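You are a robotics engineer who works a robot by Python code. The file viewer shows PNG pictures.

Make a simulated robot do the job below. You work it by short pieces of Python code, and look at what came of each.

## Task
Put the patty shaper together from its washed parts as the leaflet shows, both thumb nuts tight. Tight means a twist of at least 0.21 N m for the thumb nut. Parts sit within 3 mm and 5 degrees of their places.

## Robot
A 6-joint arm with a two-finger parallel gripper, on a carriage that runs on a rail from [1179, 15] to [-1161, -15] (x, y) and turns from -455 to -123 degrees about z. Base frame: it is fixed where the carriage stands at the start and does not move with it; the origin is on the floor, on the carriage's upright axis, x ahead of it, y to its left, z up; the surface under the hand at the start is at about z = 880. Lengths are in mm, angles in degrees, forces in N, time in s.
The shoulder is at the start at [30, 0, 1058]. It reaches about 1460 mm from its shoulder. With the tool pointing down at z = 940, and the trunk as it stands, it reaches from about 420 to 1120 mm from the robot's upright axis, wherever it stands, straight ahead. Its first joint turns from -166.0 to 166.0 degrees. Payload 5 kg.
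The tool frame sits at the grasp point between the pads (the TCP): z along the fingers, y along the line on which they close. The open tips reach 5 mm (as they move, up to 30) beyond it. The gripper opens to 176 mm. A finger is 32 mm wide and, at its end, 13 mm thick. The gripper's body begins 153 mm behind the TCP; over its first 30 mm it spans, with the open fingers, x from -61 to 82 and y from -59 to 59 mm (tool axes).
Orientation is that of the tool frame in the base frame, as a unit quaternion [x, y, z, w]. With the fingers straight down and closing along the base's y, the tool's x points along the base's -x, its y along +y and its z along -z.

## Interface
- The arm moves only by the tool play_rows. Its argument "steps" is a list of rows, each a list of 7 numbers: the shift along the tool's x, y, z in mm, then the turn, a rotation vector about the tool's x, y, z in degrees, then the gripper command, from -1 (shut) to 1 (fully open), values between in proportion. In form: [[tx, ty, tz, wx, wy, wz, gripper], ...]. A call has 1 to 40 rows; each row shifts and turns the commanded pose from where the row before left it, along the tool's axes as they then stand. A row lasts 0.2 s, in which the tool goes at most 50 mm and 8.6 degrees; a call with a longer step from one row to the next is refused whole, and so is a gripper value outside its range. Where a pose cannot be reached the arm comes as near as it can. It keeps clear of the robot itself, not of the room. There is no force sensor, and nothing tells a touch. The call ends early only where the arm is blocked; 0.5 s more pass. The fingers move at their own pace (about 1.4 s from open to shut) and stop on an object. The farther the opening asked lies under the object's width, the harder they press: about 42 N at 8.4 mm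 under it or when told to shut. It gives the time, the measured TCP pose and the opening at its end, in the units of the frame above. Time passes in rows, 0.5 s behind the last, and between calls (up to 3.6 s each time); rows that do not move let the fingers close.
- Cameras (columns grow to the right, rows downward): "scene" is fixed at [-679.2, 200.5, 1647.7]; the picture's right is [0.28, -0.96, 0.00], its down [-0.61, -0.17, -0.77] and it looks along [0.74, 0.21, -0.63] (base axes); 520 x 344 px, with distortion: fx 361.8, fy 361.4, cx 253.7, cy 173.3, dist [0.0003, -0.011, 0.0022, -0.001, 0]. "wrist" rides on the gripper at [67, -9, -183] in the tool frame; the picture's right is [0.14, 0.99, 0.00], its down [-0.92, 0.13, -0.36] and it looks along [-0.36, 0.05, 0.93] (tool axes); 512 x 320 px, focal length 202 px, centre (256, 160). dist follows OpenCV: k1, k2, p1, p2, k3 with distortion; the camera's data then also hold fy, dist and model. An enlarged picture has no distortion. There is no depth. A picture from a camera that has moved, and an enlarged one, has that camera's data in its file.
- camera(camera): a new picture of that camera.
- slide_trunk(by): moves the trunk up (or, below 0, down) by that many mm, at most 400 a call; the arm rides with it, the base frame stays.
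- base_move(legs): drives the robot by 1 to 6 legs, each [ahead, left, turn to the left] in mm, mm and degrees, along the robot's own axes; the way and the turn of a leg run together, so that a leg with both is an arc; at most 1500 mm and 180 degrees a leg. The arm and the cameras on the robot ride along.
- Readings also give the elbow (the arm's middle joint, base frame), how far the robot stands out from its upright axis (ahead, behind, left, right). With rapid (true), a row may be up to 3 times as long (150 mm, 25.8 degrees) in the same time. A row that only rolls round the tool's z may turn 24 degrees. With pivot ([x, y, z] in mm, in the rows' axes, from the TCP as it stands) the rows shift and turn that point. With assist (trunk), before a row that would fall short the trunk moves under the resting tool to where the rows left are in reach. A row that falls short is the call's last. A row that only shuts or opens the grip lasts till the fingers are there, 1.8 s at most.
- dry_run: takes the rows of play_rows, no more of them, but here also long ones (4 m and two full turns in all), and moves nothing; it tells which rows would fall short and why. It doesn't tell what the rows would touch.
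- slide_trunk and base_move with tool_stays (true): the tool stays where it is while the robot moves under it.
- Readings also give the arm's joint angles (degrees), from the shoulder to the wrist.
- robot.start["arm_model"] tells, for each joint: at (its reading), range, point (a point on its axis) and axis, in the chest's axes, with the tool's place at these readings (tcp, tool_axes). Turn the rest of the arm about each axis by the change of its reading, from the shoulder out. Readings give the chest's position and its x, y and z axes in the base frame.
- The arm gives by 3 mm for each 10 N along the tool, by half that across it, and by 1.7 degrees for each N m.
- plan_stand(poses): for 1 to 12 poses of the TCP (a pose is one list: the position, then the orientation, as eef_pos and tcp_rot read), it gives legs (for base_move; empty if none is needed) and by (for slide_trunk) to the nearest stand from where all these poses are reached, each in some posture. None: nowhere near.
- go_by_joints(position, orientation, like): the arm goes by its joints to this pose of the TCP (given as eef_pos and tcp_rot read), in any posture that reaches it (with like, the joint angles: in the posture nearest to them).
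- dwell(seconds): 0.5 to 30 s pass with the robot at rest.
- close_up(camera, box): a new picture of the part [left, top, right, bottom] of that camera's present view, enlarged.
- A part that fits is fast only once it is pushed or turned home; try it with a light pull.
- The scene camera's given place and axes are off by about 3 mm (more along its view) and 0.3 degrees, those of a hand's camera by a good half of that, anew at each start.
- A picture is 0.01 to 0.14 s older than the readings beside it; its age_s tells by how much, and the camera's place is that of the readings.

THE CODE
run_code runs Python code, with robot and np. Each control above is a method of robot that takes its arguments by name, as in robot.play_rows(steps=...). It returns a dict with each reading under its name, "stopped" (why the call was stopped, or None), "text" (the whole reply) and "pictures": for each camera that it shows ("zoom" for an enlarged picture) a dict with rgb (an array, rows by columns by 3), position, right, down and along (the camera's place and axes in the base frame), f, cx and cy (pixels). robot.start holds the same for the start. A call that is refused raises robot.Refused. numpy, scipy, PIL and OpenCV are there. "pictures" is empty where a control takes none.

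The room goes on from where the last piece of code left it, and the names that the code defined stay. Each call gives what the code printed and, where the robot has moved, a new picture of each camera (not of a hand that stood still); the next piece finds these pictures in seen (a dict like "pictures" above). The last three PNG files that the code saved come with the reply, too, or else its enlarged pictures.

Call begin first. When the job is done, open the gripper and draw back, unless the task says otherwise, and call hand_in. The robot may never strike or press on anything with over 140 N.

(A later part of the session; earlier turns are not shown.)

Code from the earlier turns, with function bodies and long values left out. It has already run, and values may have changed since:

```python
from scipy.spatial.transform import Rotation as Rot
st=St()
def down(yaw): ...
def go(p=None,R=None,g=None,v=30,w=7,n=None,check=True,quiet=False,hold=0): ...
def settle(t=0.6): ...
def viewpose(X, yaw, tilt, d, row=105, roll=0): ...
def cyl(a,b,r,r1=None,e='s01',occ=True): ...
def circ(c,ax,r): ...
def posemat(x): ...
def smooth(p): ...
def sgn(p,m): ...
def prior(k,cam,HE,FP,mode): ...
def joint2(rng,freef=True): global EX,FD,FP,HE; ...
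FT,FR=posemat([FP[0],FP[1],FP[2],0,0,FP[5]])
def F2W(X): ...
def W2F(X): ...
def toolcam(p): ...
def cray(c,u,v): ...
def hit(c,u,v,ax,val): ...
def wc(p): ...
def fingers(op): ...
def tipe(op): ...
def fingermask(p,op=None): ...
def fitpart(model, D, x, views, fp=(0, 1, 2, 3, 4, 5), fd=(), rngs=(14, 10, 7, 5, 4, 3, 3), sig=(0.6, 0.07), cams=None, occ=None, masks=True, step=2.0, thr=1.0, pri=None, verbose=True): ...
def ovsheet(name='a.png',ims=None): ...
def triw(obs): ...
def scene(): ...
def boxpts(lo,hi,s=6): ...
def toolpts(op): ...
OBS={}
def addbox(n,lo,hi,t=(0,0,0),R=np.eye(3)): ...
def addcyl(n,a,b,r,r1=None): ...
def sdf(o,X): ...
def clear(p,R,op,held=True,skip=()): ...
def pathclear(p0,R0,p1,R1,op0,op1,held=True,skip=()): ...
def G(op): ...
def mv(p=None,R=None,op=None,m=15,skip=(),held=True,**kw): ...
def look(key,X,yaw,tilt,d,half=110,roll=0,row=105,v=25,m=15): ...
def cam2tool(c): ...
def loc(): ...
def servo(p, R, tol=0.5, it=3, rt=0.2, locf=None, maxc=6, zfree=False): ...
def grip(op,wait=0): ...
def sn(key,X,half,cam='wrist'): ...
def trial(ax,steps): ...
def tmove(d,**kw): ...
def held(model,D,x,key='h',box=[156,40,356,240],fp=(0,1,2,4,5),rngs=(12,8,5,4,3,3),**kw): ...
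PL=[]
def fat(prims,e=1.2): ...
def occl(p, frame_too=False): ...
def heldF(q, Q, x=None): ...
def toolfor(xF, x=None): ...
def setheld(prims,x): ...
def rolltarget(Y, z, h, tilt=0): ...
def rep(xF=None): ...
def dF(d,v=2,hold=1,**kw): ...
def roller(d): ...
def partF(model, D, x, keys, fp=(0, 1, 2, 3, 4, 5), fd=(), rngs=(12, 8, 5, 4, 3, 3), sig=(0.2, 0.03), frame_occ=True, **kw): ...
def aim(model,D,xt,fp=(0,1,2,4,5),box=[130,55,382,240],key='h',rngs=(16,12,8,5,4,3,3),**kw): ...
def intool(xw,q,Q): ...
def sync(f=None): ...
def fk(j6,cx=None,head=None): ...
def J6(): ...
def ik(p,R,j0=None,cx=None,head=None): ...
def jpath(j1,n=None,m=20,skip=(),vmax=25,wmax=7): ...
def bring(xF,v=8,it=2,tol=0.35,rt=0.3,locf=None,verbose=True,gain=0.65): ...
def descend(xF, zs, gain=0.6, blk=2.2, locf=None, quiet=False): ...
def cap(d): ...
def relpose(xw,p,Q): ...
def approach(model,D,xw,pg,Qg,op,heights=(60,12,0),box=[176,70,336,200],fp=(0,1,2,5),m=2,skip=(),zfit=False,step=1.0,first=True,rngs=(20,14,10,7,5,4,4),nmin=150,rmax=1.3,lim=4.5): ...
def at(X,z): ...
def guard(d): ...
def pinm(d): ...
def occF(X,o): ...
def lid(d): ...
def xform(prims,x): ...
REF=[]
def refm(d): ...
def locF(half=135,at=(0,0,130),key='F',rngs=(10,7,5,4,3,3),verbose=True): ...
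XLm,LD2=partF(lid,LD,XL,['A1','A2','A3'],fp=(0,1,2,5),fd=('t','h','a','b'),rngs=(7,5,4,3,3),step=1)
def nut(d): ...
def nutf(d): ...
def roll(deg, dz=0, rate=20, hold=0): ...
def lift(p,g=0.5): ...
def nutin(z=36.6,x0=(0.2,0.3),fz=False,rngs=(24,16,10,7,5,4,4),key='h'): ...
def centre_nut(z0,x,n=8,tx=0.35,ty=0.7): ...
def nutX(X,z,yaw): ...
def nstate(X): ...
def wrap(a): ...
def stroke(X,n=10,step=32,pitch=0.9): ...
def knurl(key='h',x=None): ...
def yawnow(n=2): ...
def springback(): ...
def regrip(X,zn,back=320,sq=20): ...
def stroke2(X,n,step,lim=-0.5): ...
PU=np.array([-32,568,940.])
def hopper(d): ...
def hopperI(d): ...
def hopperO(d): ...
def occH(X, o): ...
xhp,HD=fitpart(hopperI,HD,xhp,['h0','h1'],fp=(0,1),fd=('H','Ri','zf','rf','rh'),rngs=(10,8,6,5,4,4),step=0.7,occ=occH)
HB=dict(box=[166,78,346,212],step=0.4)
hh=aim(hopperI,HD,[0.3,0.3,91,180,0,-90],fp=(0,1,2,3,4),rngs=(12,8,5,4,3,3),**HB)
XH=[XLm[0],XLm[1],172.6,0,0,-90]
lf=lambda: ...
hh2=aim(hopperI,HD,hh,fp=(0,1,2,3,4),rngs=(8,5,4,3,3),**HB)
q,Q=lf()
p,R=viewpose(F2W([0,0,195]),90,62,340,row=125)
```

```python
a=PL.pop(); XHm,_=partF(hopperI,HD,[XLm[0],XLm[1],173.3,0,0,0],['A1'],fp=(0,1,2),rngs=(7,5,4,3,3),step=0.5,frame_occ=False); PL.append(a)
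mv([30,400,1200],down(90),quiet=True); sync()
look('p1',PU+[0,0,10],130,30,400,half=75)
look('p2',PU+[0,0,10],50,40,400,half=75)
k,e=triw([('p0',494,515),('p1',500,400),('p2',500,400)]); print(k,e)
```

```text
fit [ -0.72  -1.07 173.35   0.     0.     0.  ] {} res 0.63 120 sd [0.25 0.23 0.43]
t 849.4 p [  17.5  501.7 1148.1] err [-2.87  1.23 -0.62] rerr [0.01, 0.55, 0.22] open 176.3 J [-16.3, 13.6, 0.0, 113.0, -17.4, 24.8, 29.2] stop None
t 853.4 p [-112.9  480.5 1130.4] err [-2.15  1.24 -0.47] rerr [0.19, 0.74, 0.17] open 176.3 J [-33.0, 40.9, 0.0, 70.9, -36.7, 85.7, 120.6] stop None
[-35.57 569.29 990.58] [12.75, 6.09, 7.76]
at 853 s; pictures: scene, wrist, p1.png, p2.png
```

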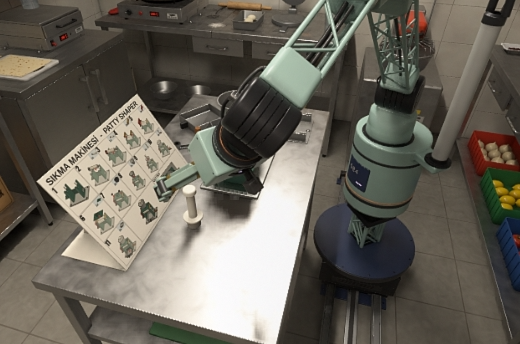

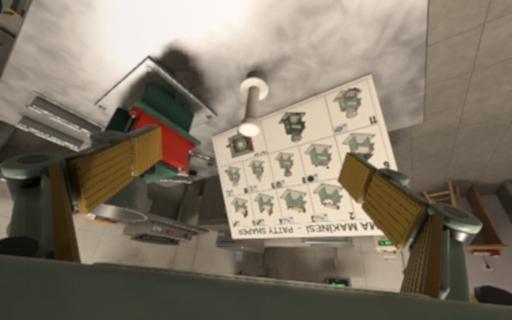

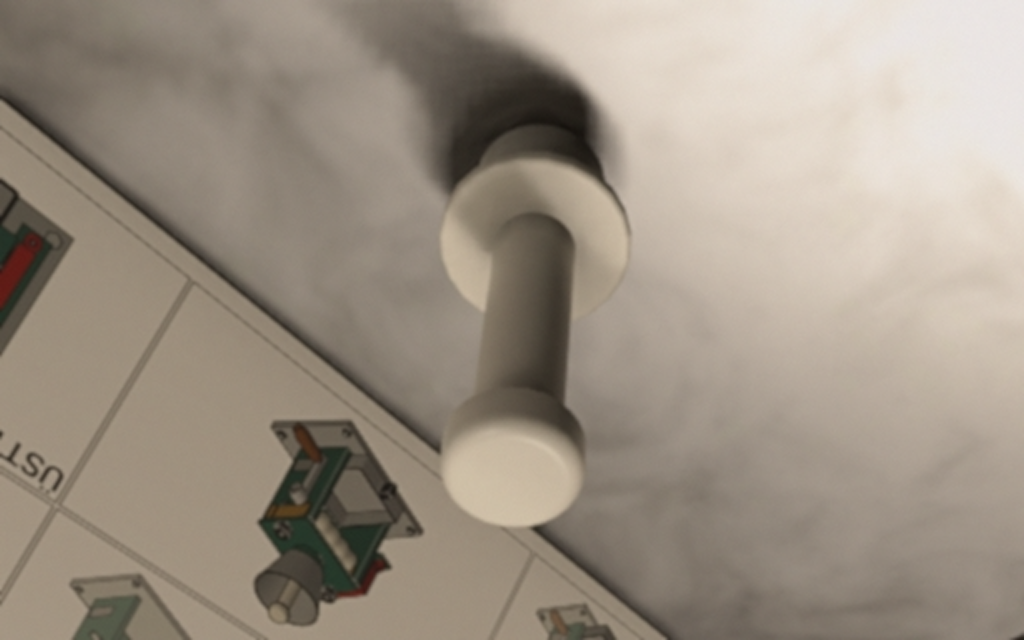

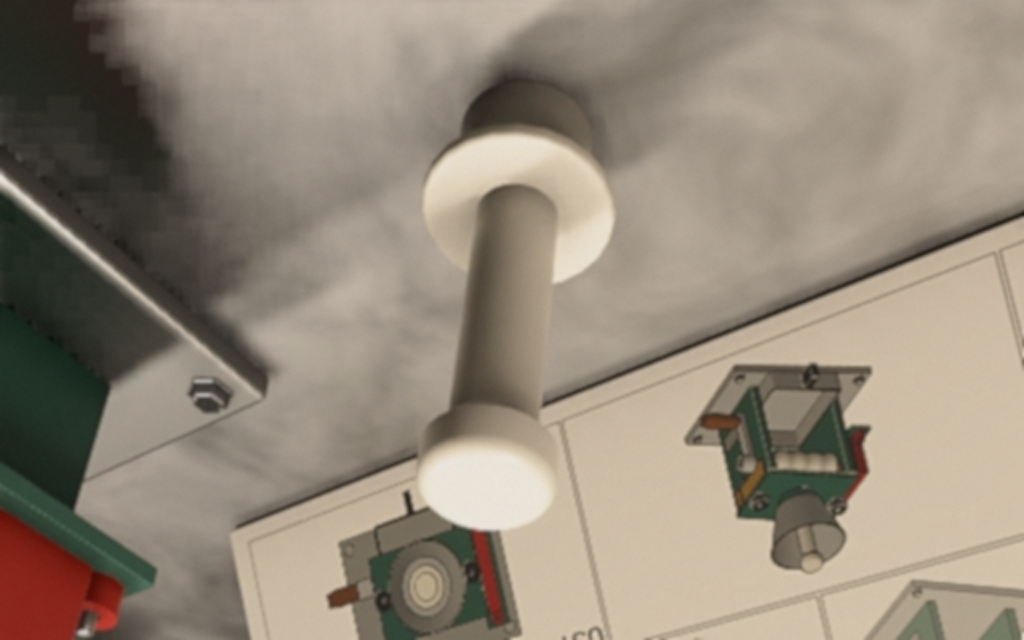

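```python
k,e=triw([('p0',494,517),('p1',512,477),('p2',486,486)]); print(k,e)
f,e=triw([('p0',523,243),('p1',535,242),('p2',518,210)]); print(f,e)
def pusher(d):
    g=type('G',(),d)
    return [cyl((0,0,0),(0,0,g.zf-g.tf),g.rp,e='s0'),cyl((0,0,g.zf-g.tf),(0,0,g.zf),g.rf,e='1'),cyl((0,0,g.zf),(0,0,g.zk),g.rs,e='s0'),cyl((0,0,g.zk),(0,0,g.H-3),g.rk,e='s0'),cyl((0,0,g.H-3),(0,0,g.H),g.rk,g.rk-2,e='',occ=True),circ((0,0,g.H-1),(0,0,1),g.rk-0.9)]
PD=dict(zf=f[2]-879.8,tf=3.,rp=19.,rf=26.,rs=11.,zk=k[2]-879.8-16,rk=16.,H=k[2]-879.8)
xp,PD=fitpart(pusher,PD,[f[0],f[1],879.8,0,0,0],['p0','p1','p2'],fp=(0,1),fd=('zf','rp','rf','rs','zk','rk','H'),rngs=(14,10,8,6,5,4,4),step=0.7); ovsheet()
```

```text
[ -36.8   563.37 1013.61] [0.39, 0.29, 0.11]
[-36.31 563.52 913.47] [0.3, 0.53, 0.37]
fit [-36.31 564.6  879.8    0.     0.     0.  ] {'zf': 33.5, 'rp': 19.7, 'rf': 27.7, 'rs': 11.7, 'zk': 120.7, 'rk': 18.0, 'H': 133.8} res 0.52 685 sd [0.38 0.45]
at 853 s; pictures: a.png
```

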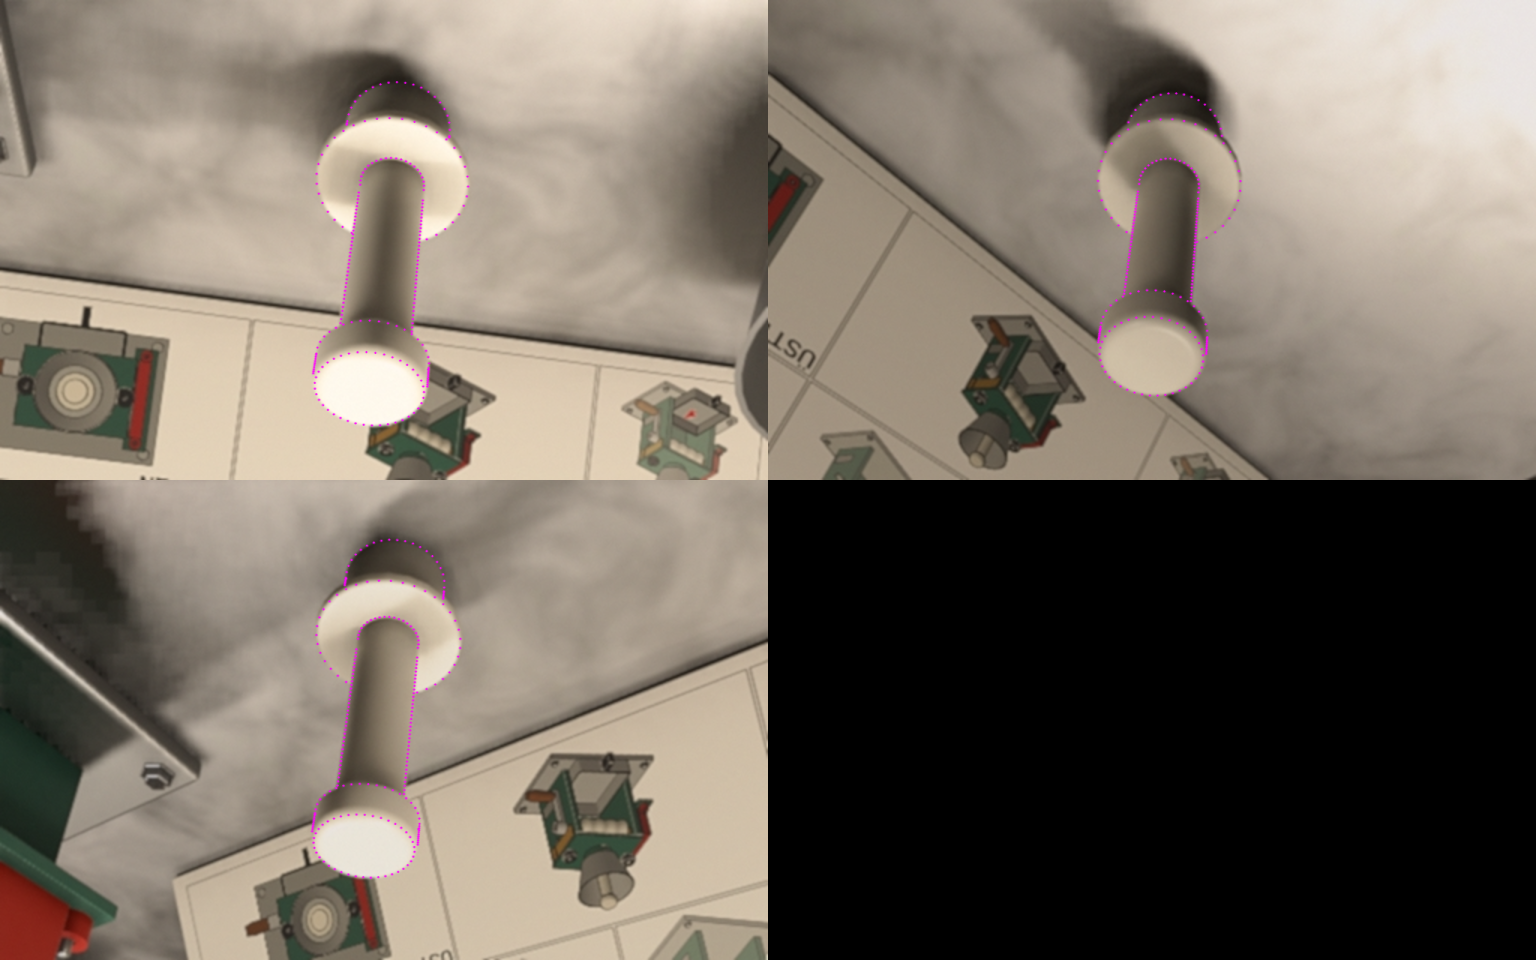

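```python
import inspect
print(st.q, st.cp, st.Q.as_quat(), st.cR.as_quat(), J6() if callable(J6) else None)
print({k:OBS[k] for k in ['pusher','crank','tray','hopperP','leaflet','leaflet2']}.keys())
r=robot.camera(camera='scene'); 
from PIL import Image
Image.fromarray(r['pictures']['scene']['rgb']).resize((1040,688),Image.LANCZOS).save('s.png')
r=robot.camera(camera='wrist'); 
Image.fromarray(r['pictures']['wrist']['rgb']).resize((1024,640),Image.LANCZOS).save('w.png')
print(r['text'])
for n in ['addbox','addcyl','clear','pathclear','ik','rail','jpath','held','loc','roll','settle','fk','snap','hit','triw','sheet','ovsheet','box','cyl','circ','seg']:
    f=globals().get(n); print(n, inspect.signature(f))
print(type(OBS['pusher']), OBS['pusher'])
```

```text
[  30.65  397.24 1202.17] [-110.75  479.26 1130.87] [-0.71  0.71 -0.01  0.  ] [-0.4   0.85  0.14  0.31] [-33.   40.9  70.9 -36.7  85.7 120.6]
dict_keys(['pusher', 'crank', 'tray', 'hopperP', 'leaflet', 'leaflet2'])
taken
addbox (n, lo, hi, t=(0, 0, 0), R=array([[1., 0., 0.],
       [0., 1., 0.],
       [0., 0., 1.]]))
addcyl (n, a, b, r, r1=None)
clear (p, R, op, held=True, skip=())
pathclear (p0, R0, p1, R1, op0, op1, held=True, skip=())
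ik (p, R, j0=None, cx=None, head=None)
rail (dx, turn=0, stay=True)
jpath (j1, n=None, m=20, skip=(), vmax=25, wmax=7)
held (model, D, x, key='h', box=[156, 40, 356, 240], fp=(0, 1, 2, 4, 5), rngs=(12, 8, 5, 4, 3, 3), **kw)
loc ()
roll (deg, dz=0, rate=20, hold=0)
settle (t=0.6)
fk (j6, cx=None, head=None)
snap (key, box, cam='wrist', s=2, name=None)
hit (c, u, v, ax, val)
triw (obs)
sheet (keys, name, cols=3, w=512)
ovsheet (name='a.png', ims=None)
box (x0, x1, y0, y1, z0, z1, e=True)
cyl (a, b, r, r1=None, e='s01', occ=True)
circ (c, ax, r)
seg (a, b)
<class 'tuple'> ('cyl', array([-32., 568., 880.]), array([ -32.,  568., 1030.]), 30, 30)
at 853 s; pictures: s.png, w.png
```

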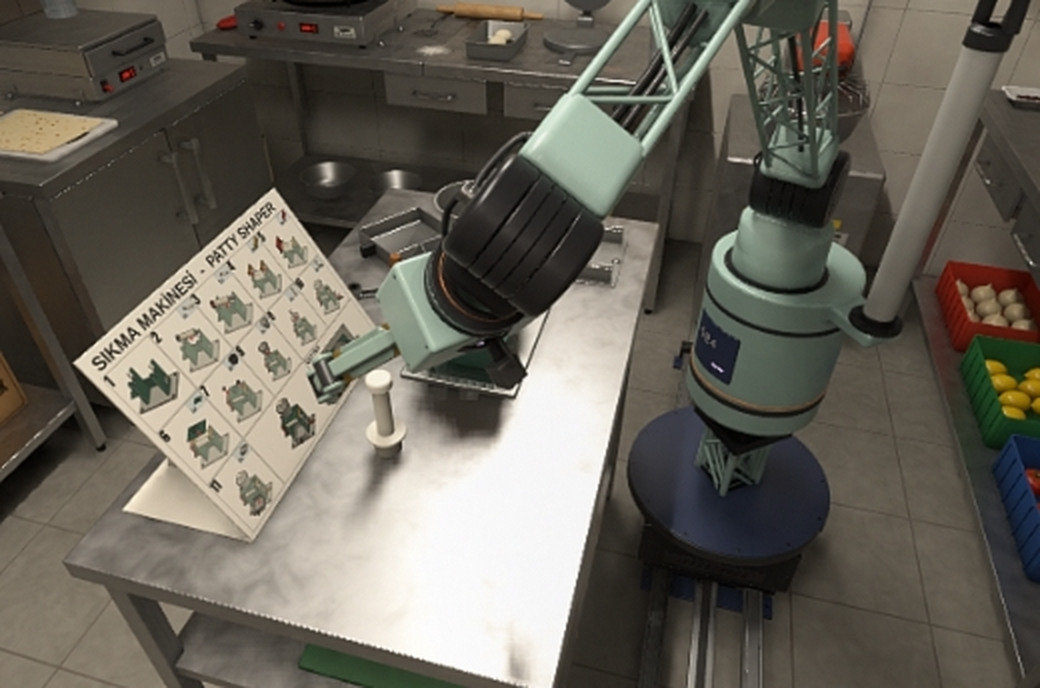

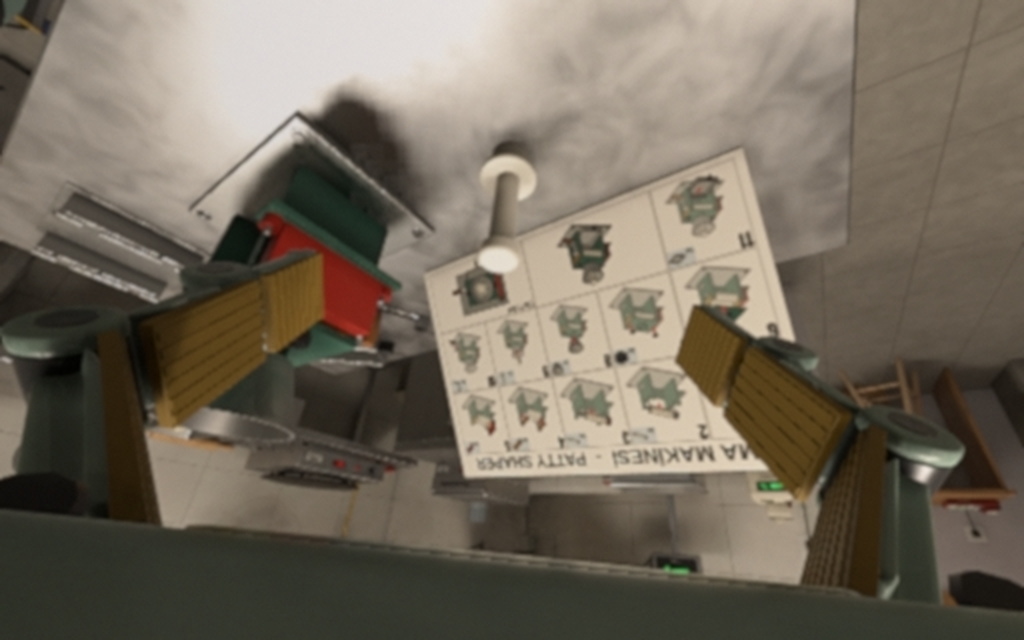

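```python
Qg=down(90); pg=np.array([xp[0],xp[1],879.8+PD['H']+3])
mv(pg+[0,0,110],Qg,op=76,m=10,v=25,hold=2)
sync()
x0=intool(xp,st.q,st.Q); print(x0)
x=aim(pusher,PD,x0,fp=(0,1),box=[186,50,326,190],step=1.0,rngs=(14,10,7,5,4,3,3))
print(x-x0, st.res); ovsheet('h.png')
```

```text
t 855.7 p [ -39.6  567.  1125.8] err [-3.29  2.4  -0.82] rerr [0.08, 0.73, 0.24] open 76.1 J [-11.9, 32.8, 0.0, 77.6, 0.5, 69.0, 50.5] stop None
[  2.01  -6.51 246.71 179.98   0.76 -89.85]
fit [  2.75  -5.68 246.71 179.98   0.76 -89.85] {} res 0.69 125 sd [0.1  0.08]
[0.74 0.82 0.   0.   0.   0.  ] (0.6880415455078384, 125)
at 856 s; pictures: scene, wrist, h.png
```

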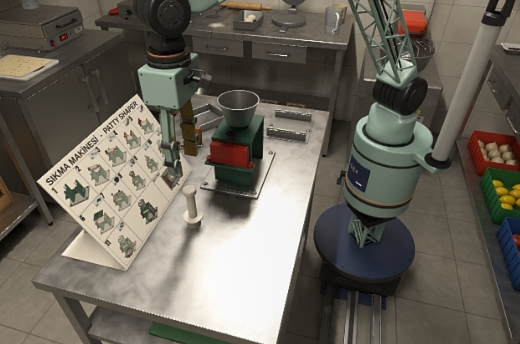

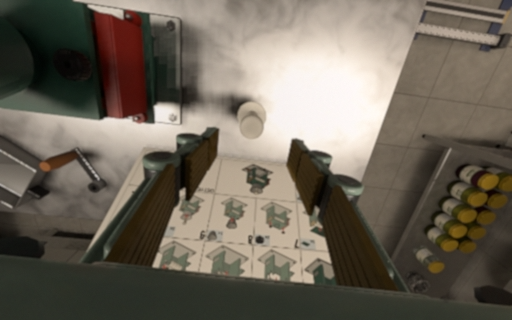

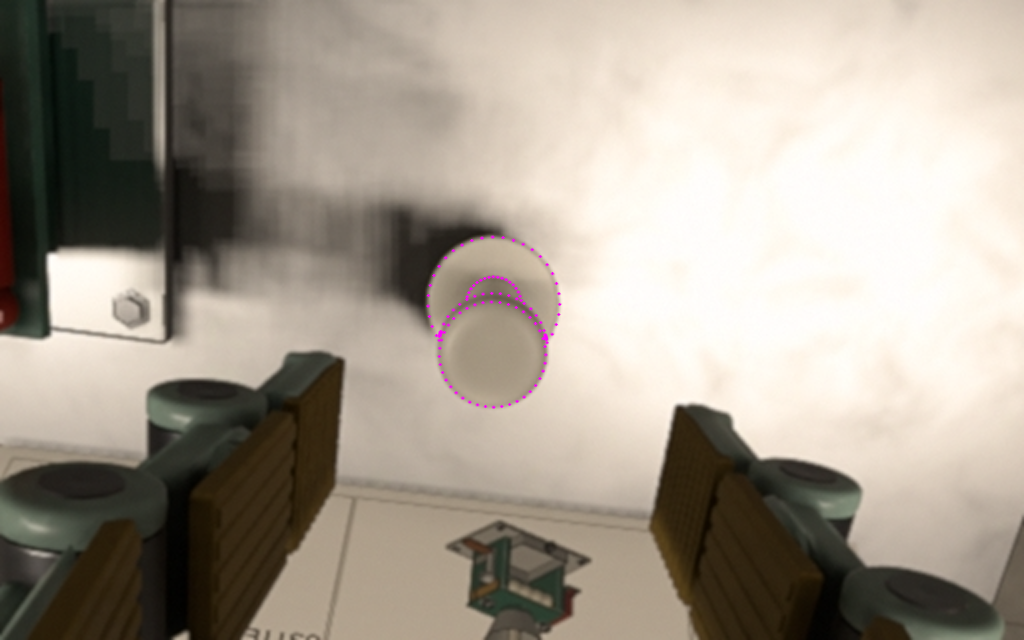

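```python
x,xt=approach(pusher,PD,xp,pg,Qg,76,heights=(55,15,0),box=[186,50,326,200],fp=(0,1),skip=('pusher',),m=5,nmin=70,step=1.0)
ovsheet('h.png'); print(x,xt)
```

```text
h 55 part off [-0.84  1.36 -3.36] rot [0.09 0.01 0.09] [  0.75 133.  ] vs expected [1.29 0.68 0.  ]
h 15 part off [ 1.91 -1.74  1.56] rot [0.1  0.08 0.03] [  0.69 132.  ] vs expected [0.59 0.14 0.  ]
h 0 part off [1.23 1.64 0.45] rot [-0.08  0.05 -0.23] [  0.76 133.  ] vs expected [0.88 1.   0.  ]
[  1.23   1.64 137.27 179.95  -0.08 -90.23] [  0.     0.   136.82 180.     0.   -90.  ]
at 860 s; pictures: scene, wrist, h.png
```

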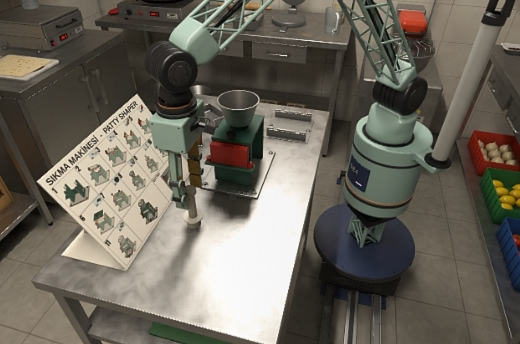

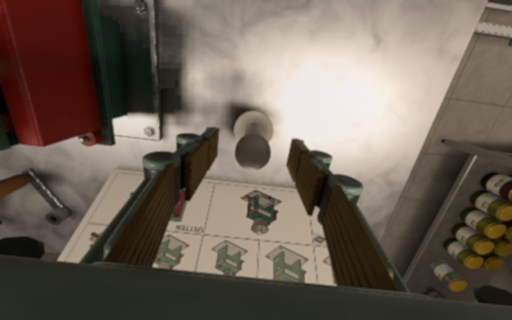

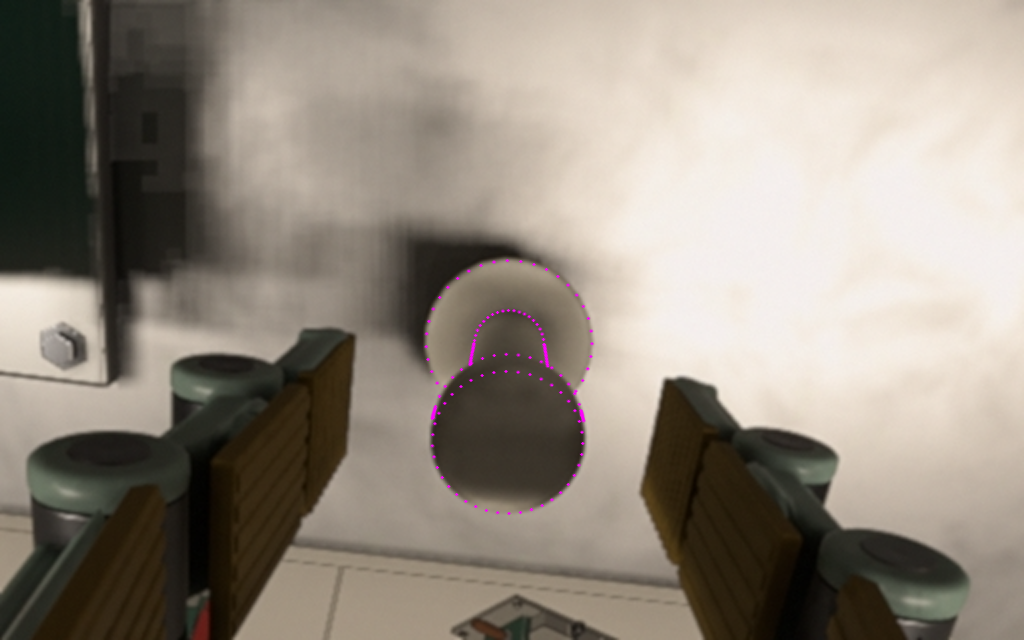

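```python
x1=aim(pusher,PD,x,fp=(0,1),box=[186,50,326,200],step=1.0,rngs=(8,5,4,3,3),verbose=False); print(x1)
grip(48); grip(38); grip(20,wait=2); print('open',st.open)
x2=aim(pusher,PD,x1,fp=(0,1),box=[186,50,326,200],step=1.0,rngs=(8,5,4,3,3),verbose=False); print(x2,st.res)
go(st.cp+[0,0,12],v=4,quiet=True); go(st.cp+[0,0,70],v=12,hold=2)
xh=aim(pusher,PD,x2,fp=(0,1,2,3,4),box=[196,70,316,190],step=0.8,rngs=(8,5,4,3,3)); print(xh,st.res)
ovsheet('h.png')
```

```text
[  0.96  -0.12 137.27 179.95  -0.08 -90.23]
opening 48.2
opening 38.3
opening 35.1
open 35.1
[  0.93  -0.03 137.27 179.95  -0.08 -90.23] (0.6594699817058378, 91)
t 865.6 p [ -36.1  562.1 1098.5] err [ 0.77 -1.95 -0.25] rerr [0.03, -0.01, 0.07] open 35.1 J [-12.2, 33.4, 0.0, 79.8, -0.2, 66.8, 51.3] stop None
fit [  1.21  -0.35 134.52 180.21   0.17 -90.23] {} res 0.86 90 sd [0.17 0.15 0.91 0.18 0.14]
[  1.21  -0.35 134.52 180.21   0.17 -90.23] (0.8580792515382201, 90)
at 866 s; pictures: scene, wrist, h.png
```

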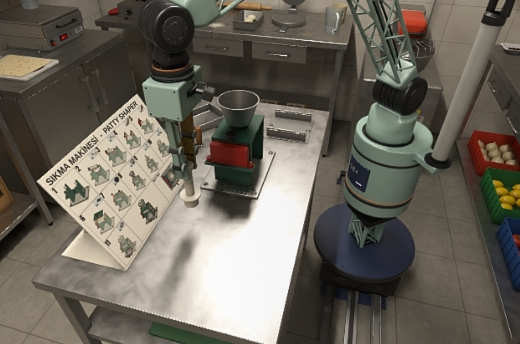

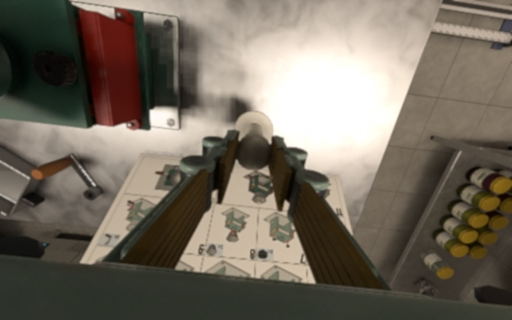

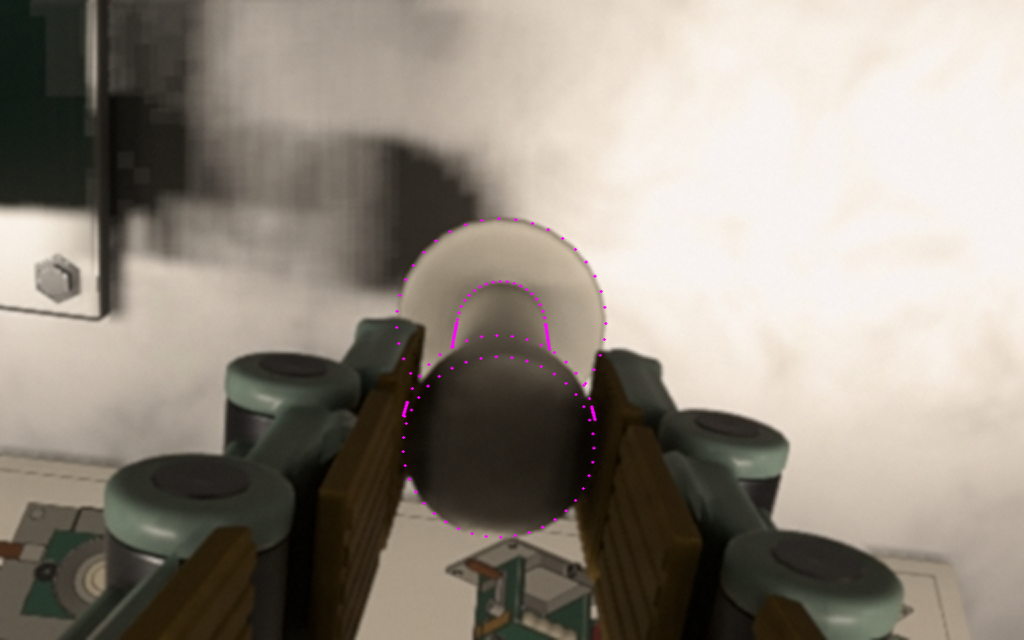

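```python
xh=np.array([1.0,-0.1,137.2,180,0,-90.2])
xh=aim(pusher,PD,xh,fp=(0,1,3,4),box=[196,70,316,190],step=0.8,rngs=(5,4,3,3)); print(xh)
setheld(pusher(PD),xh); del OBS['pusher']; sync()
XP=[-0.7,-1.1,165.5,0,0,0]
t,R=heldF(st.q,st.Q); print(t,R.as_euler('xyz',degrees=True))
XP[5]=R.as_euler('xyz',degrees=True)[2]+0.76
p,Q=toolfor(at(XP,290)); print(p,Q.as_euler('xyz',degrees=True))
mv(np.r_[st.cp[:2],p[2]],st.cR,m=10,v=25,quiet=True)
mv(p,Q,m=10,v=25,hold=3)
lf=lambda:locF(at=(0,0,150),half=135,verbose=False)
q,Q1=sync(lf); print(heldF(q,Q1)[0],st.res); ovsheet('h.png')
```

```text
fit [  0.98   0.02 137.2  180.06  -0.17 -90.2 ] {} res 0.91 94 sd [0.18 0.15 0.11 0.13]
[  0.98   0.02 137.2  180.06  -0.17 -90.2 ]
[-267.42   52.     78.02] [ 0.14  0.05 -0.76]
[ 231.07  513.18 1310.9 ] [-179.83   -0.06  -89.44]
t 870.7 p [ 229.1  513.5 1312.7] err [-1.97  0.32  1.8 ] rerr [0.05, 0.0, -0.07] open 35.1 J [-0.2, 9.4, 0.0, 91.5, -0.2, 79.2, 38.7] stop None
[ -1.79   0.13 293.46] (0.6078512311375525, 385)
at 871 s; pictures: scene, wrist, h.png
```

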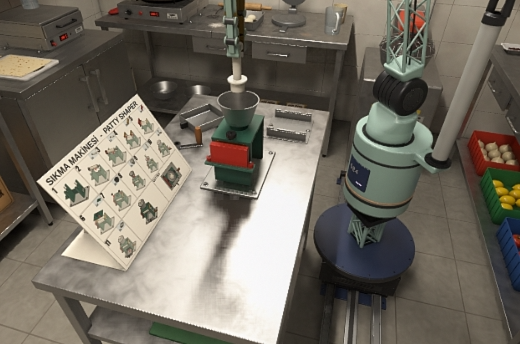

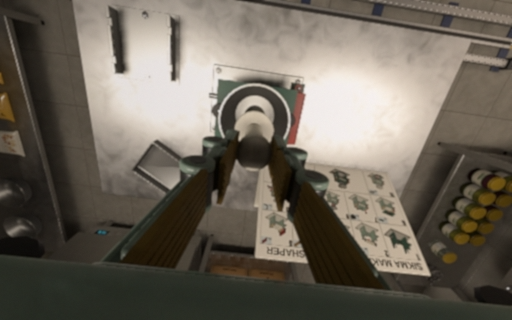

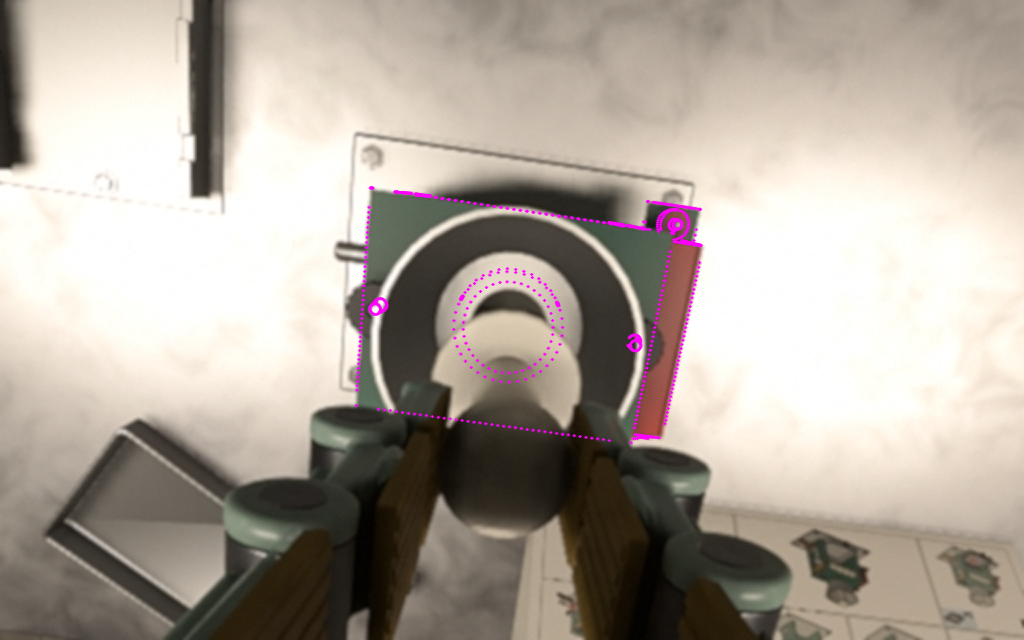

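```python
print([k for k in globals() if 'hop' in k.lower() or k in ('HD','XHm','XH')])
print(HD if 'HD' in globals() else None, XHm)
print(type(PL), len(PL), list(PL.keys()) if isinstance(PL,dict) else None)
print(type(REF), len(REF))
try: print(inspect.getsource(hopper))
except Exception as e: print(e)
for pr in hopper(HD): print(pr)
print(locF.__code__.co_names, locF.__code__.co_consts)
```

```text
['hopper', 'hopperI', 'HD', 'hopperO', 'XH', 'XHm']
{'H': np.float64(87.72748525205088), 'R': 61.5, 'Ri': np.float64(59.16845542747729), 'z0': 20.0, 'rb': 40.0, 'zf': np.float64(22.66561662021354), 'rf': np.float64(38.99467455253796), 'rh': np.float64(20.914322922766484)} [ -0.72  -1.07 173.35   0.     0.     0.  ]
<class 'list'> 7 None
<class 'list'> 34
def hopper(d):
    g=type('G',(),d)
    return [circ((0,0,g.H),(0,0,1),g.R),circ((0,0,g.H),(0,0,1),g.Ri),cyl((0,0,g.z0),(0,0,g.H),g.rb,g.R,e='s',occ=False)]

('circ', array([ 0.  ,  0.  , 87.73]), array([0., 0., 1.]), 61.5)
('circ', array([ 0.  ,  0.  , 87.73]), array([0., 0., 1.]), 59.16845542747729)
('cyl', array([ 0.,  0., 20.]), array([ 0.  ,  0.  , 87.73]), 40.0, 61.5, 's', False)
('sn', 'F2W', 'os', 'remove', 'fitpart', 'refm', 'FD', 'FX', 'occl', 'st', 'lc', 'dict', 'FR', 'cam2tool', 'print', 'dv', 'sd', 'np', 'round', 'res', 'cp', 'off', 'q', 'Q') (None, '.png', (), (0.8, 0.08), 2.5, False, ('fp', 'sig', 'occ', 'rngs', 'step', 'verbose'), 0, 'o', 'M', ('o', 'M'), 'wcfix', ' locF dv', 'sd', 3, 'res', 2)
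at 871 s; pictures: none, as the robot has not moved
```

```python
print(hopperI(HD)); print([ (p[0],)+tuple(np.round(np.array(x,dtype=object),1) if isinstance(x,np.ndarray) and False else x for x in p[1:3]) for p in PL][:7] if isinstance(PL[0],tuple) else type(PL[0]))
bring(at(XP,215),v=12,it=1,locf=lf)
def F2T(XF,q=None,Q=None):
    q=st.q if q is None else q; Q=st.Q if Q is None else Q
    t,R=posemat(XF); xw=np.r_[F2W(t),Rot.from_matrix(FR@R).as_euler('xyz',degrees=True)]
    return intool(xw,q,Q)
x0=F2T(XHm); print('hopper expected',x0)
xo=aim(hopperI,HD,x0,fp=(0,1),box=[186,60,326,190],step=1.5,rngs=(8,5,4,3,3)); print(xo-x0); ovsheet('h.png')
```

```text
.0, 's1', True), ('cyl', array([-94.72,   0.  ,   0.  ]), array([-84.56,   0.  ,   0.  ]), 23.346560296773735, 23.346560296773735, '01', True), ('cyl', array([80.58,  0.  ,  0.  ]), array([84.5,  0. ,  0. ]), 8.469124958278426, 8.469124958278426, 's01', True), ('cyl', array([84.5,  0. ,  0. ]), array([104.47,   0.  ,   0.  ]), 5.60205077567442, 5.60205077567442, 's1', True)], [0, -23, 131, 0, 0, 0]), ([('cyl', array([-60.09,   0.  ,   0.  ]), array([-55.08,   0.  ,   0.  ]), 22.566813324582935, 21.71116061519426, 's0', True), ('cyl', array([-55.08,   0.  ,   0.  ]), array([-50.07,   0.  ,   0.  ]), 21.71116061519426, 19.848775581986096, 's', True), ('cyl', array([-50.07,   0.  ,   0.  ]), array([-45.07,   0.  ,   0.  ]), 19.848775581986096, 18.888083059779646, 's', True), ('cyl', array([-45.07,   0.  ,   0.  ]), array([-40.06,   0.  ,   0.  ]), 18.888083059779646, 19.8487755819861, 's', True), ('cyl', array([-40.06,   0.  ,   0.  ]), array([-35.05,   0.  ,   0.  ]), 19.8487755819861, 21.711160615194263, 's', True), ('cyl', array([-35.05,   0.  ,   0.  ]), array([-30.04,   0.  ,   0.  ]), 21.711160615194263, 22.566813324582935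, 's', True), ('cyl', array([-30.04,   0.  ,   0.  ]), array([-25.04,   0.  ,   0.  ]), 22.566813324582935, 21.71116061519426, 's', True), ('cyl', array([-25.04,   0.  ,   0.  ]), array([-20.03,   0.  ,   0.  ]), 21.71116061519426, 19.848775581986096, 's', True), ('cyl', array([-20.03,   0.  ,   0.  ]), array([-15.02,   0.  ,   0.  ]), 19.848775581986096, 18.888083059779646, 's', True), ('cyl', array([-15.02,   0.  ,   0.  ]), array([-10.01,   0.  ,   0.  ]), 18.888083059779646, 19.848775581986096, 's', True), ('cyl', array([-10.01,   0.  ,   0.  ]), array([-5.01,  0.  ,  0.  ]), 19.848775581986096, 21.71116061519426, 's', True), ('cyl', array([-5.01,  0.  ,  0.  ]), array([0., 0., 0.]), 21.71116061519426, 22.566813324582935, 's', True), ('cyl', array([0., 0., 0.]), array([5.01, 0.  , 0.  ]), 22.566813324582935, 21.711160615194263, 's', True), ('cyl', array([5.01, 0.  , 0.  ]), array([10.01,  0.  ,  0.  ]), 21.711160615194263, 19.848775581986096, 's', True), ('cyl', array([10.01,  0.  ,  0.  ]), array([15.02,  0.  ,  0.  ]), 19.848775581986096, 18.888083059779646, 's', True), ('cyl', array([15.02,  0.  ,  0.  ]), array([20.03,  0.  ,  0.  ]), 18.888083059779646, 19.8487755819861, 's', True), ('cyl', array([20.03,  0.  ,  0.  ]), array([25.04,  0.  ,  0.  ]), 19.8487755819861, 21.71116061519426, 's', True), ('cyl', array([25.04,  0.  ,  0.  ]), array([30.04,  0.  ,  0.  ]), 21.71116061519426, 22.566813324582935, 's', True), ('cyl', array([30.04,  0.  ,  0.  ]), array([35.05,  0.  ,  0.  ]), 22.566813324582935, 21.711160615194256, 's', True), ('cyl', array([35.05,  0.  ,  0.  ]), array([40.06,  0.  ,  0.  ]), 21.711160615194256, 19.848775581986096, 's', True), ('cyl', array([40.06,  0.  ,  0.  ]), array([45.07,  0.  ,  0.  ]), 19.848775581986096, 18.888083059779646, 's', True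), ('cyl', array([45.07,  0.  ,  0.  ]), array([50.07,  0.  ,  0.  ]), 18.888083059779646, 19.8487755819861, 's', True), ('cyl', array([50.07,  0.  ,  0.  ]), array([55.08,  0.  ,  0.  ]), 19.8487755819861, 21.711160615194267, 's', True), ('cyl', array([55.08,  0.  ,  0.  ]), array([60.09,  0.  ,  0.  ]), 21.711160615194267, 22.566813324582935, 's1', True), ('cyl', array([-84.82,   0.  ,   0.  ]), array([-64.,   0.,   0.]), 5.802596775664669, 5.802596775664669, 's', True), ('cyl', array([64.,  0.,  0.]), array([79.97,  0.  ,  0.  ]), 5.802596775664669, 5.802596775664669, 's1', True), ('cyl', array([-60.09,   0.  ,   0.  ]), array([-64.,   0.,   0.]), 9.0, 9.0, 's1', True), ('cyl', array([60.09,  0.  ,  0.  ]), array([64.,  0.,  0.]), 9.0, 9.0, 's1', True), ('cyl', array([-94.72,   0.  ,   0.  ]), array([-84.82,   0.  ,   0.  ]), 23.36547293130366, 23.36547293130366, '01', True)], [0.5, 22.9, 131, 0, 0, 0]), ([('box', array([ -7. , -39.1,   0. ]), array([ 7. , 39.1, 28. ]), False), ('circ', array([ 0.,  0., 28.]), array([0., 0., 1.]), 3.9), ('seg', array([ -7. , -34.3,   0. ]), array([-7. , 34.3,  0. ])), ('seg', array([ -7. , -39.1,   0. ]), array([  7. , -39.1,   0. ])), ('seg', array([ -7. , -34.3,  28. ]), array([-7. , 34.3, 28. ])), ('seg', array([ -7. , -39.1,  28. ]), array([  7. , -39.1,  28. ])), ('box', array([-10.4, -46.7,   0. ]), array([ -7.9, -34.3,  28. ]), True), ('box', array([ -7.9, -39.1,   0. ]), array([ -7. , -34.3,  28. ]), False), ('box', array([-10.4,  34.3,   0. ]), array([-7.9, 46.7, 28. ]), True), ('box', array([-7.9, 34.3,  0. ]), array([-7. , 39.1, 28. ]), False), ('seg', array([  7. , -34.3,   0. ]), array([ 7. , 34.3,  0. ])), ('seg', array([-7. , 39.1,  0. ]), array([ 7. , 39.1,  0. ])), ('seg', array([  7. , -34.3,  28. ]), array([ 7. , 34.3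, 28. ])), ('seg', array([-7. , 39.1, 28. ]), array([ 7. , 39.1, 28. ])), ('box', array([  7.9, -46.7,   0. ]), array([ 10.4, -34.3,  28. ]), True), ('box', array([  7. , -39.1,   0. ]), array([  7.9, -34.3,  28. ]), False), ('box', array([ 7.9, 34.3,  0. ]), array([10.4, 46.7, 28. ]), True), ('box', array([ 7. , 34.3,  0. ]), array([ 7.9, 39.1, 28. ]), False)], [-71.9, 0, 137.2, 0, 0, 0]), ([('box', array([ -7. , -39.1,   0. ]), array([ 7. , 39.1, 28. ]), False), ('circ', array([ 0.,  0., 28.]), array([0., 0., 1.]), 3.9), ('seg', array([ -7. , -34.3,   0. ]), array([-7. , 34.3,  0. ])), ('seg', array([ -7. , -39.1,   0. ]), array([  7. , -39.1,   0. ])), ('seg', array([ -7. , -34.3,  28. ]), array([-7. , 34.3, 28. ])), ('seg', array([ -7. , -39.1,  28. ]), array([  7. , -39.1,  28. ])), ('box', array([-10.4, -46.7,   0. ]), array([ -7.9, -34.3,  28. ]), True), ('box', array([ -7.9, -39.1,   0. ]), array([ -7. , -34.3,  28. ]), False), ('box', array([-10.4,  34.3,   0. ]), array([-7.9, 46.7, 28. ]), True), ('box', array([-7.9, 34.3,  0. ]), array([-7. , 39.1, 28. ]), False), ('seg', array([  7. , -34.3,   0. ]), array([ 7. , 34.3,  0. ])), ('seg', array([-7. , 39.1,  0. ]), array([ 7. , 39.1,  0. ])), ('seg', array([  7. , -34.3,  28. ]), array([ 7. , 34.3, 28. ])), ('seg', array([-7. , 39.1, 28. ]), array([ 7. , 39.1, 28. ])), ('box', array([  7.9, -46.7,   0. ]), array([ 10.4, -34.3,  28. ]), True), ('box', array([  7. , -39.1,   0. ]), array([  7.9, -34.3,  28. ]), False), ('box', array([ 7.9, 34.3,  0. ]), array([10.4, 46.7, 28. ]), True), ('box', array([ 7. , 34.3,  0. ]), array([ 7.9, 39.1, 28. ]), False)], [71.9, 0, 137.2, 0, 0, 0]), ([('cyl', array([0., 0., 8.]), array([ 0. ,  0. , 19.2]), 15.0, 15.0, '0s', True), ('circ', array([ 0.,  0., 20.]), array([0., 0., 1.]),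 14.1), ('circ', array([ 0.,  0., 20.]), array([0., 0., 1.]), 3.55), ('cyl', array([0., 0., 0.]), array([0., 0., 8.]), 7.7, 7.7, '0', True)], [71.9, 0, 173.9, 0, 0, 0]), ([('cyl', array([0., 0., 8.]), array([ 0. ,  0. , 19.2]), 15.0, 15.0, '0s', True), ('circ', array([ 0.,  0., 20.]), array([0., 0., 1.]), 14.1), ('circ', array([ 0.,  0., 20.]), array([0., 0., 1.]), 3.55), ('cyl', array([0., 0., 0.]), array([0., 0., 8.]), 7.7, 7.7, '0', True)], [-71.9, 0, 173.9, 0, 0, 0]), ([('cyl', array([ 0.,  0., 20.]), array([ 0.  ,  0.  , 33.55]), 40.0, 44.3, 's01', True), ('cyl', array([ 0.  ,  0.  , 33.55]), array([ 0.  ,  0.  , 47.09]), 44.3, 48.6, 's01', True), ('cyl', array([ 0.  ,  0.  , 47.09]), array([ 0.  ,  0.  , 60.64]), 48.6, 52.9, 's01', True), ('cyl', array([ 0.  ,  0.  , 60.64]), array([ 0.  ,  0.  , 74.18]), 52.9, 57.2, 's01', True), ('cyl', array([ 0.  ,  0.  , 74.18]), array([ 0.  ,  0.  , 87.73]), 57.2, 61.5, 's01', True), ('cyl', array([0., 0., 0.]), array([ 0.,  0., 20.]), 23.5, 23.5, 's01', True)], [np.float64(-0.9129079117670201), np.float64(-0.625675732363153), 173.3, 0, 0, 0])]
part at [ -1.59  -0.18 215.04] rot err [ 0.05  0.13 -0.15] [  0.58 374.  ]
part at [ -1.34  -1.03 214.44] rot err [ 0.03  0.13 -0.15] [  0.59 384.  ]
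hopper expected [   1.     -0.57  178.29 -179.97   -0.04  -90.36]
fit [   0.34    0.14  178.29 -179.97   -0.04  -90.36] {} res 0.84 70 sd [0.13 0.11]
[-0.66  0.71  0.    0.    0.    0.  ]
at 874 s; pictures: scene, wrist, h.png
```

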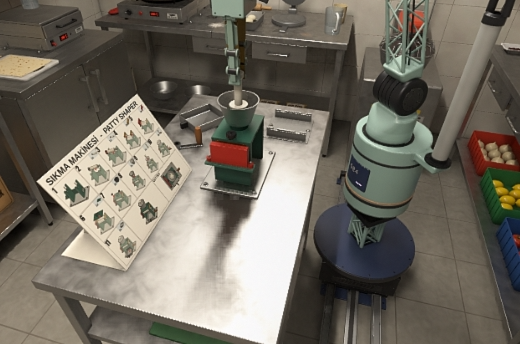

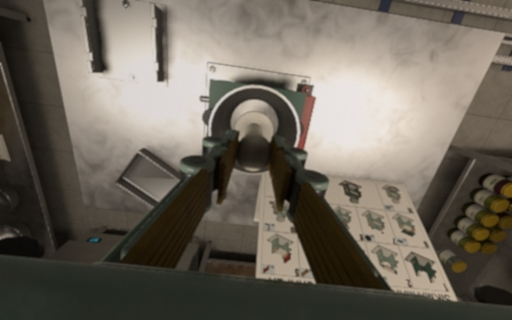

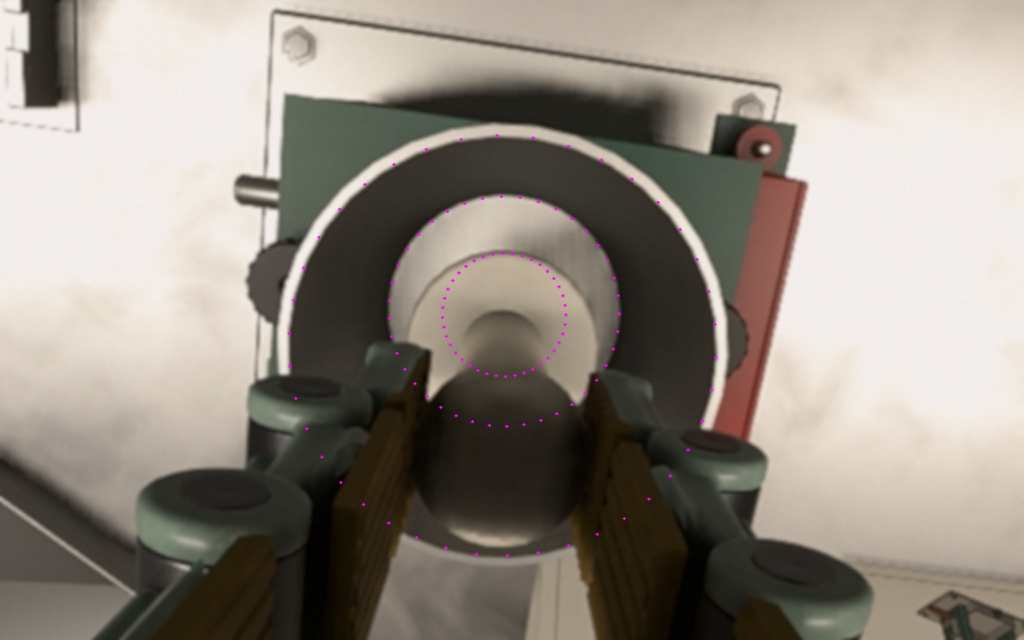

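```python
XP[0]=-0.95; XP[1]=-0.8
ok=descend(XP,[203,198,194,190,185],locf=lf)
xx=aim(pusher,PD,xh,fp=(0,1,2),box=[196,70,316,190],step=0.8,rngs=(5,4,3,3)); print(xx-xh); ovsheet('h.png')
```

```text
want 203 part at [ -1.15  -1.79 203.22] rot err [ 0.05  0.11 -0.16] [  0.59 386.  ]
want 198 part at [ -0.94  -1.58 197.36] rot err [ 0.01 -0.03 -0.16] [  0.64 381.  ]
want 194 part at [ -0.71  -0.21 192.66] rot err [-0.06 -0.03 -0.14] [  0.62 362.  ]
want 190 part at [ -0.75  -0.16 189.52] rot err [ 0.04  0.13 -0.17] [  0.53 374.  ]
want 185 part at [ -1.04  -0.1  184.27] rot err [-0.02  0.11 -0.18] [  0.63 364.  ]
fit [  1.28   0.1  135.02 180.06  -0.17 -90.2 ] {} res 0.73 86 sd [0.18 0.07 0.74]
[ 0.3   0.07 -2.18  0.    0.    0.  ]
at 879 s; pictures: scene, wrist, h.png
```

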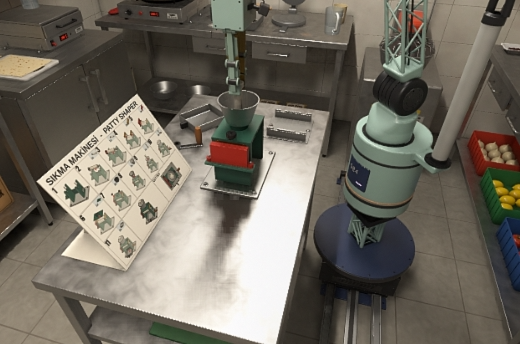

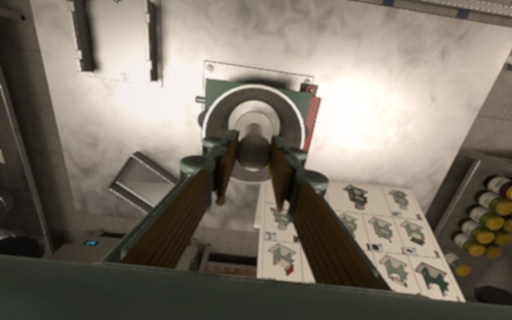

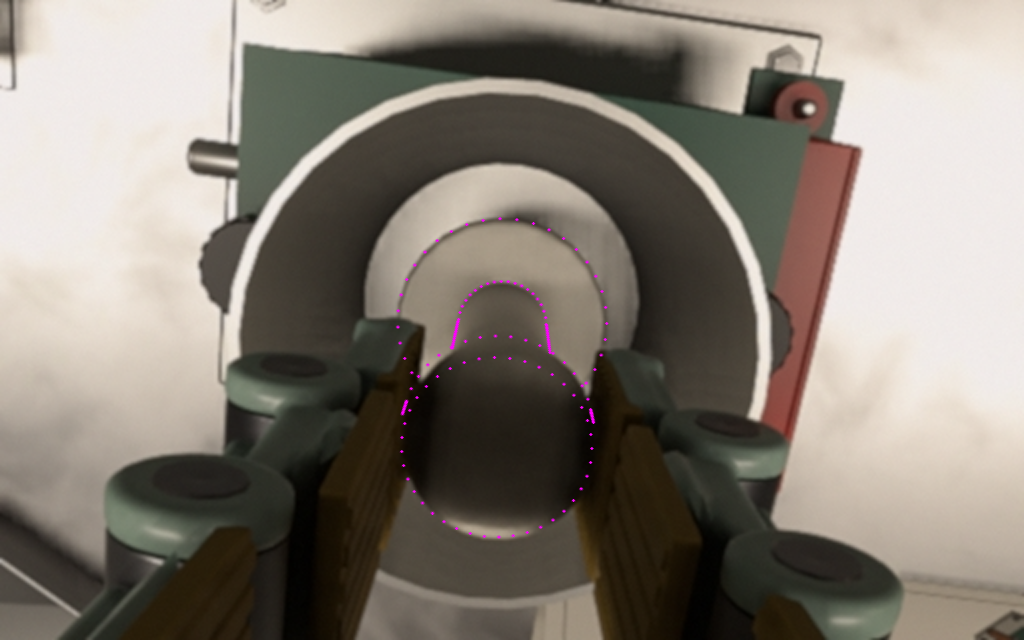

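```python
XP[1]=-0.5
ok=descend(XP,[177,170,166,163,160],locf=lf,blk=2.2)
xx=aim(pusher,PD,xh,fp=(0,1,2),box=[196,70,316,190],step=0.8,rngs=(5,4,3,3)); print(xx-xh); ovsheet('h.png'); print(st.cp,st.q,st.p)
```

```text
want 177 part at [ -0.95  -0.09 177.21] rot err [ 0.03  0.13 -0.16] [  0.63 369.  ]
want 170 part at [ -0.63  -1.98 171.06] rot err [ 0.13  0.06 -0.18] [  0.51 392.  ]
want 166 part at [ -2.35  -0.91 166.13] rot err [ 0.02  0.05 -0.16] [  0.67 376.  ]
want 163 part at [ -1.9   -0.89 167.98] rot err [ 0.11  0.35 -0.17] [  0.5 382. ]
BLOCKED
fit [  1.13   0.11 136.19 180.06  -0.17 -90.2 ] {} res 0.54 83 sd [0.16 0.07 0.74]
[ 0.14  0.09 -1.01  0.    0.    0.  ]
[ 232.21  513.79 1185.17] [ 230.71  513.11 1188.88] [ 231.2  512.7 1187.2]
at 883 s; pictures: scene, wrist, h.png
```

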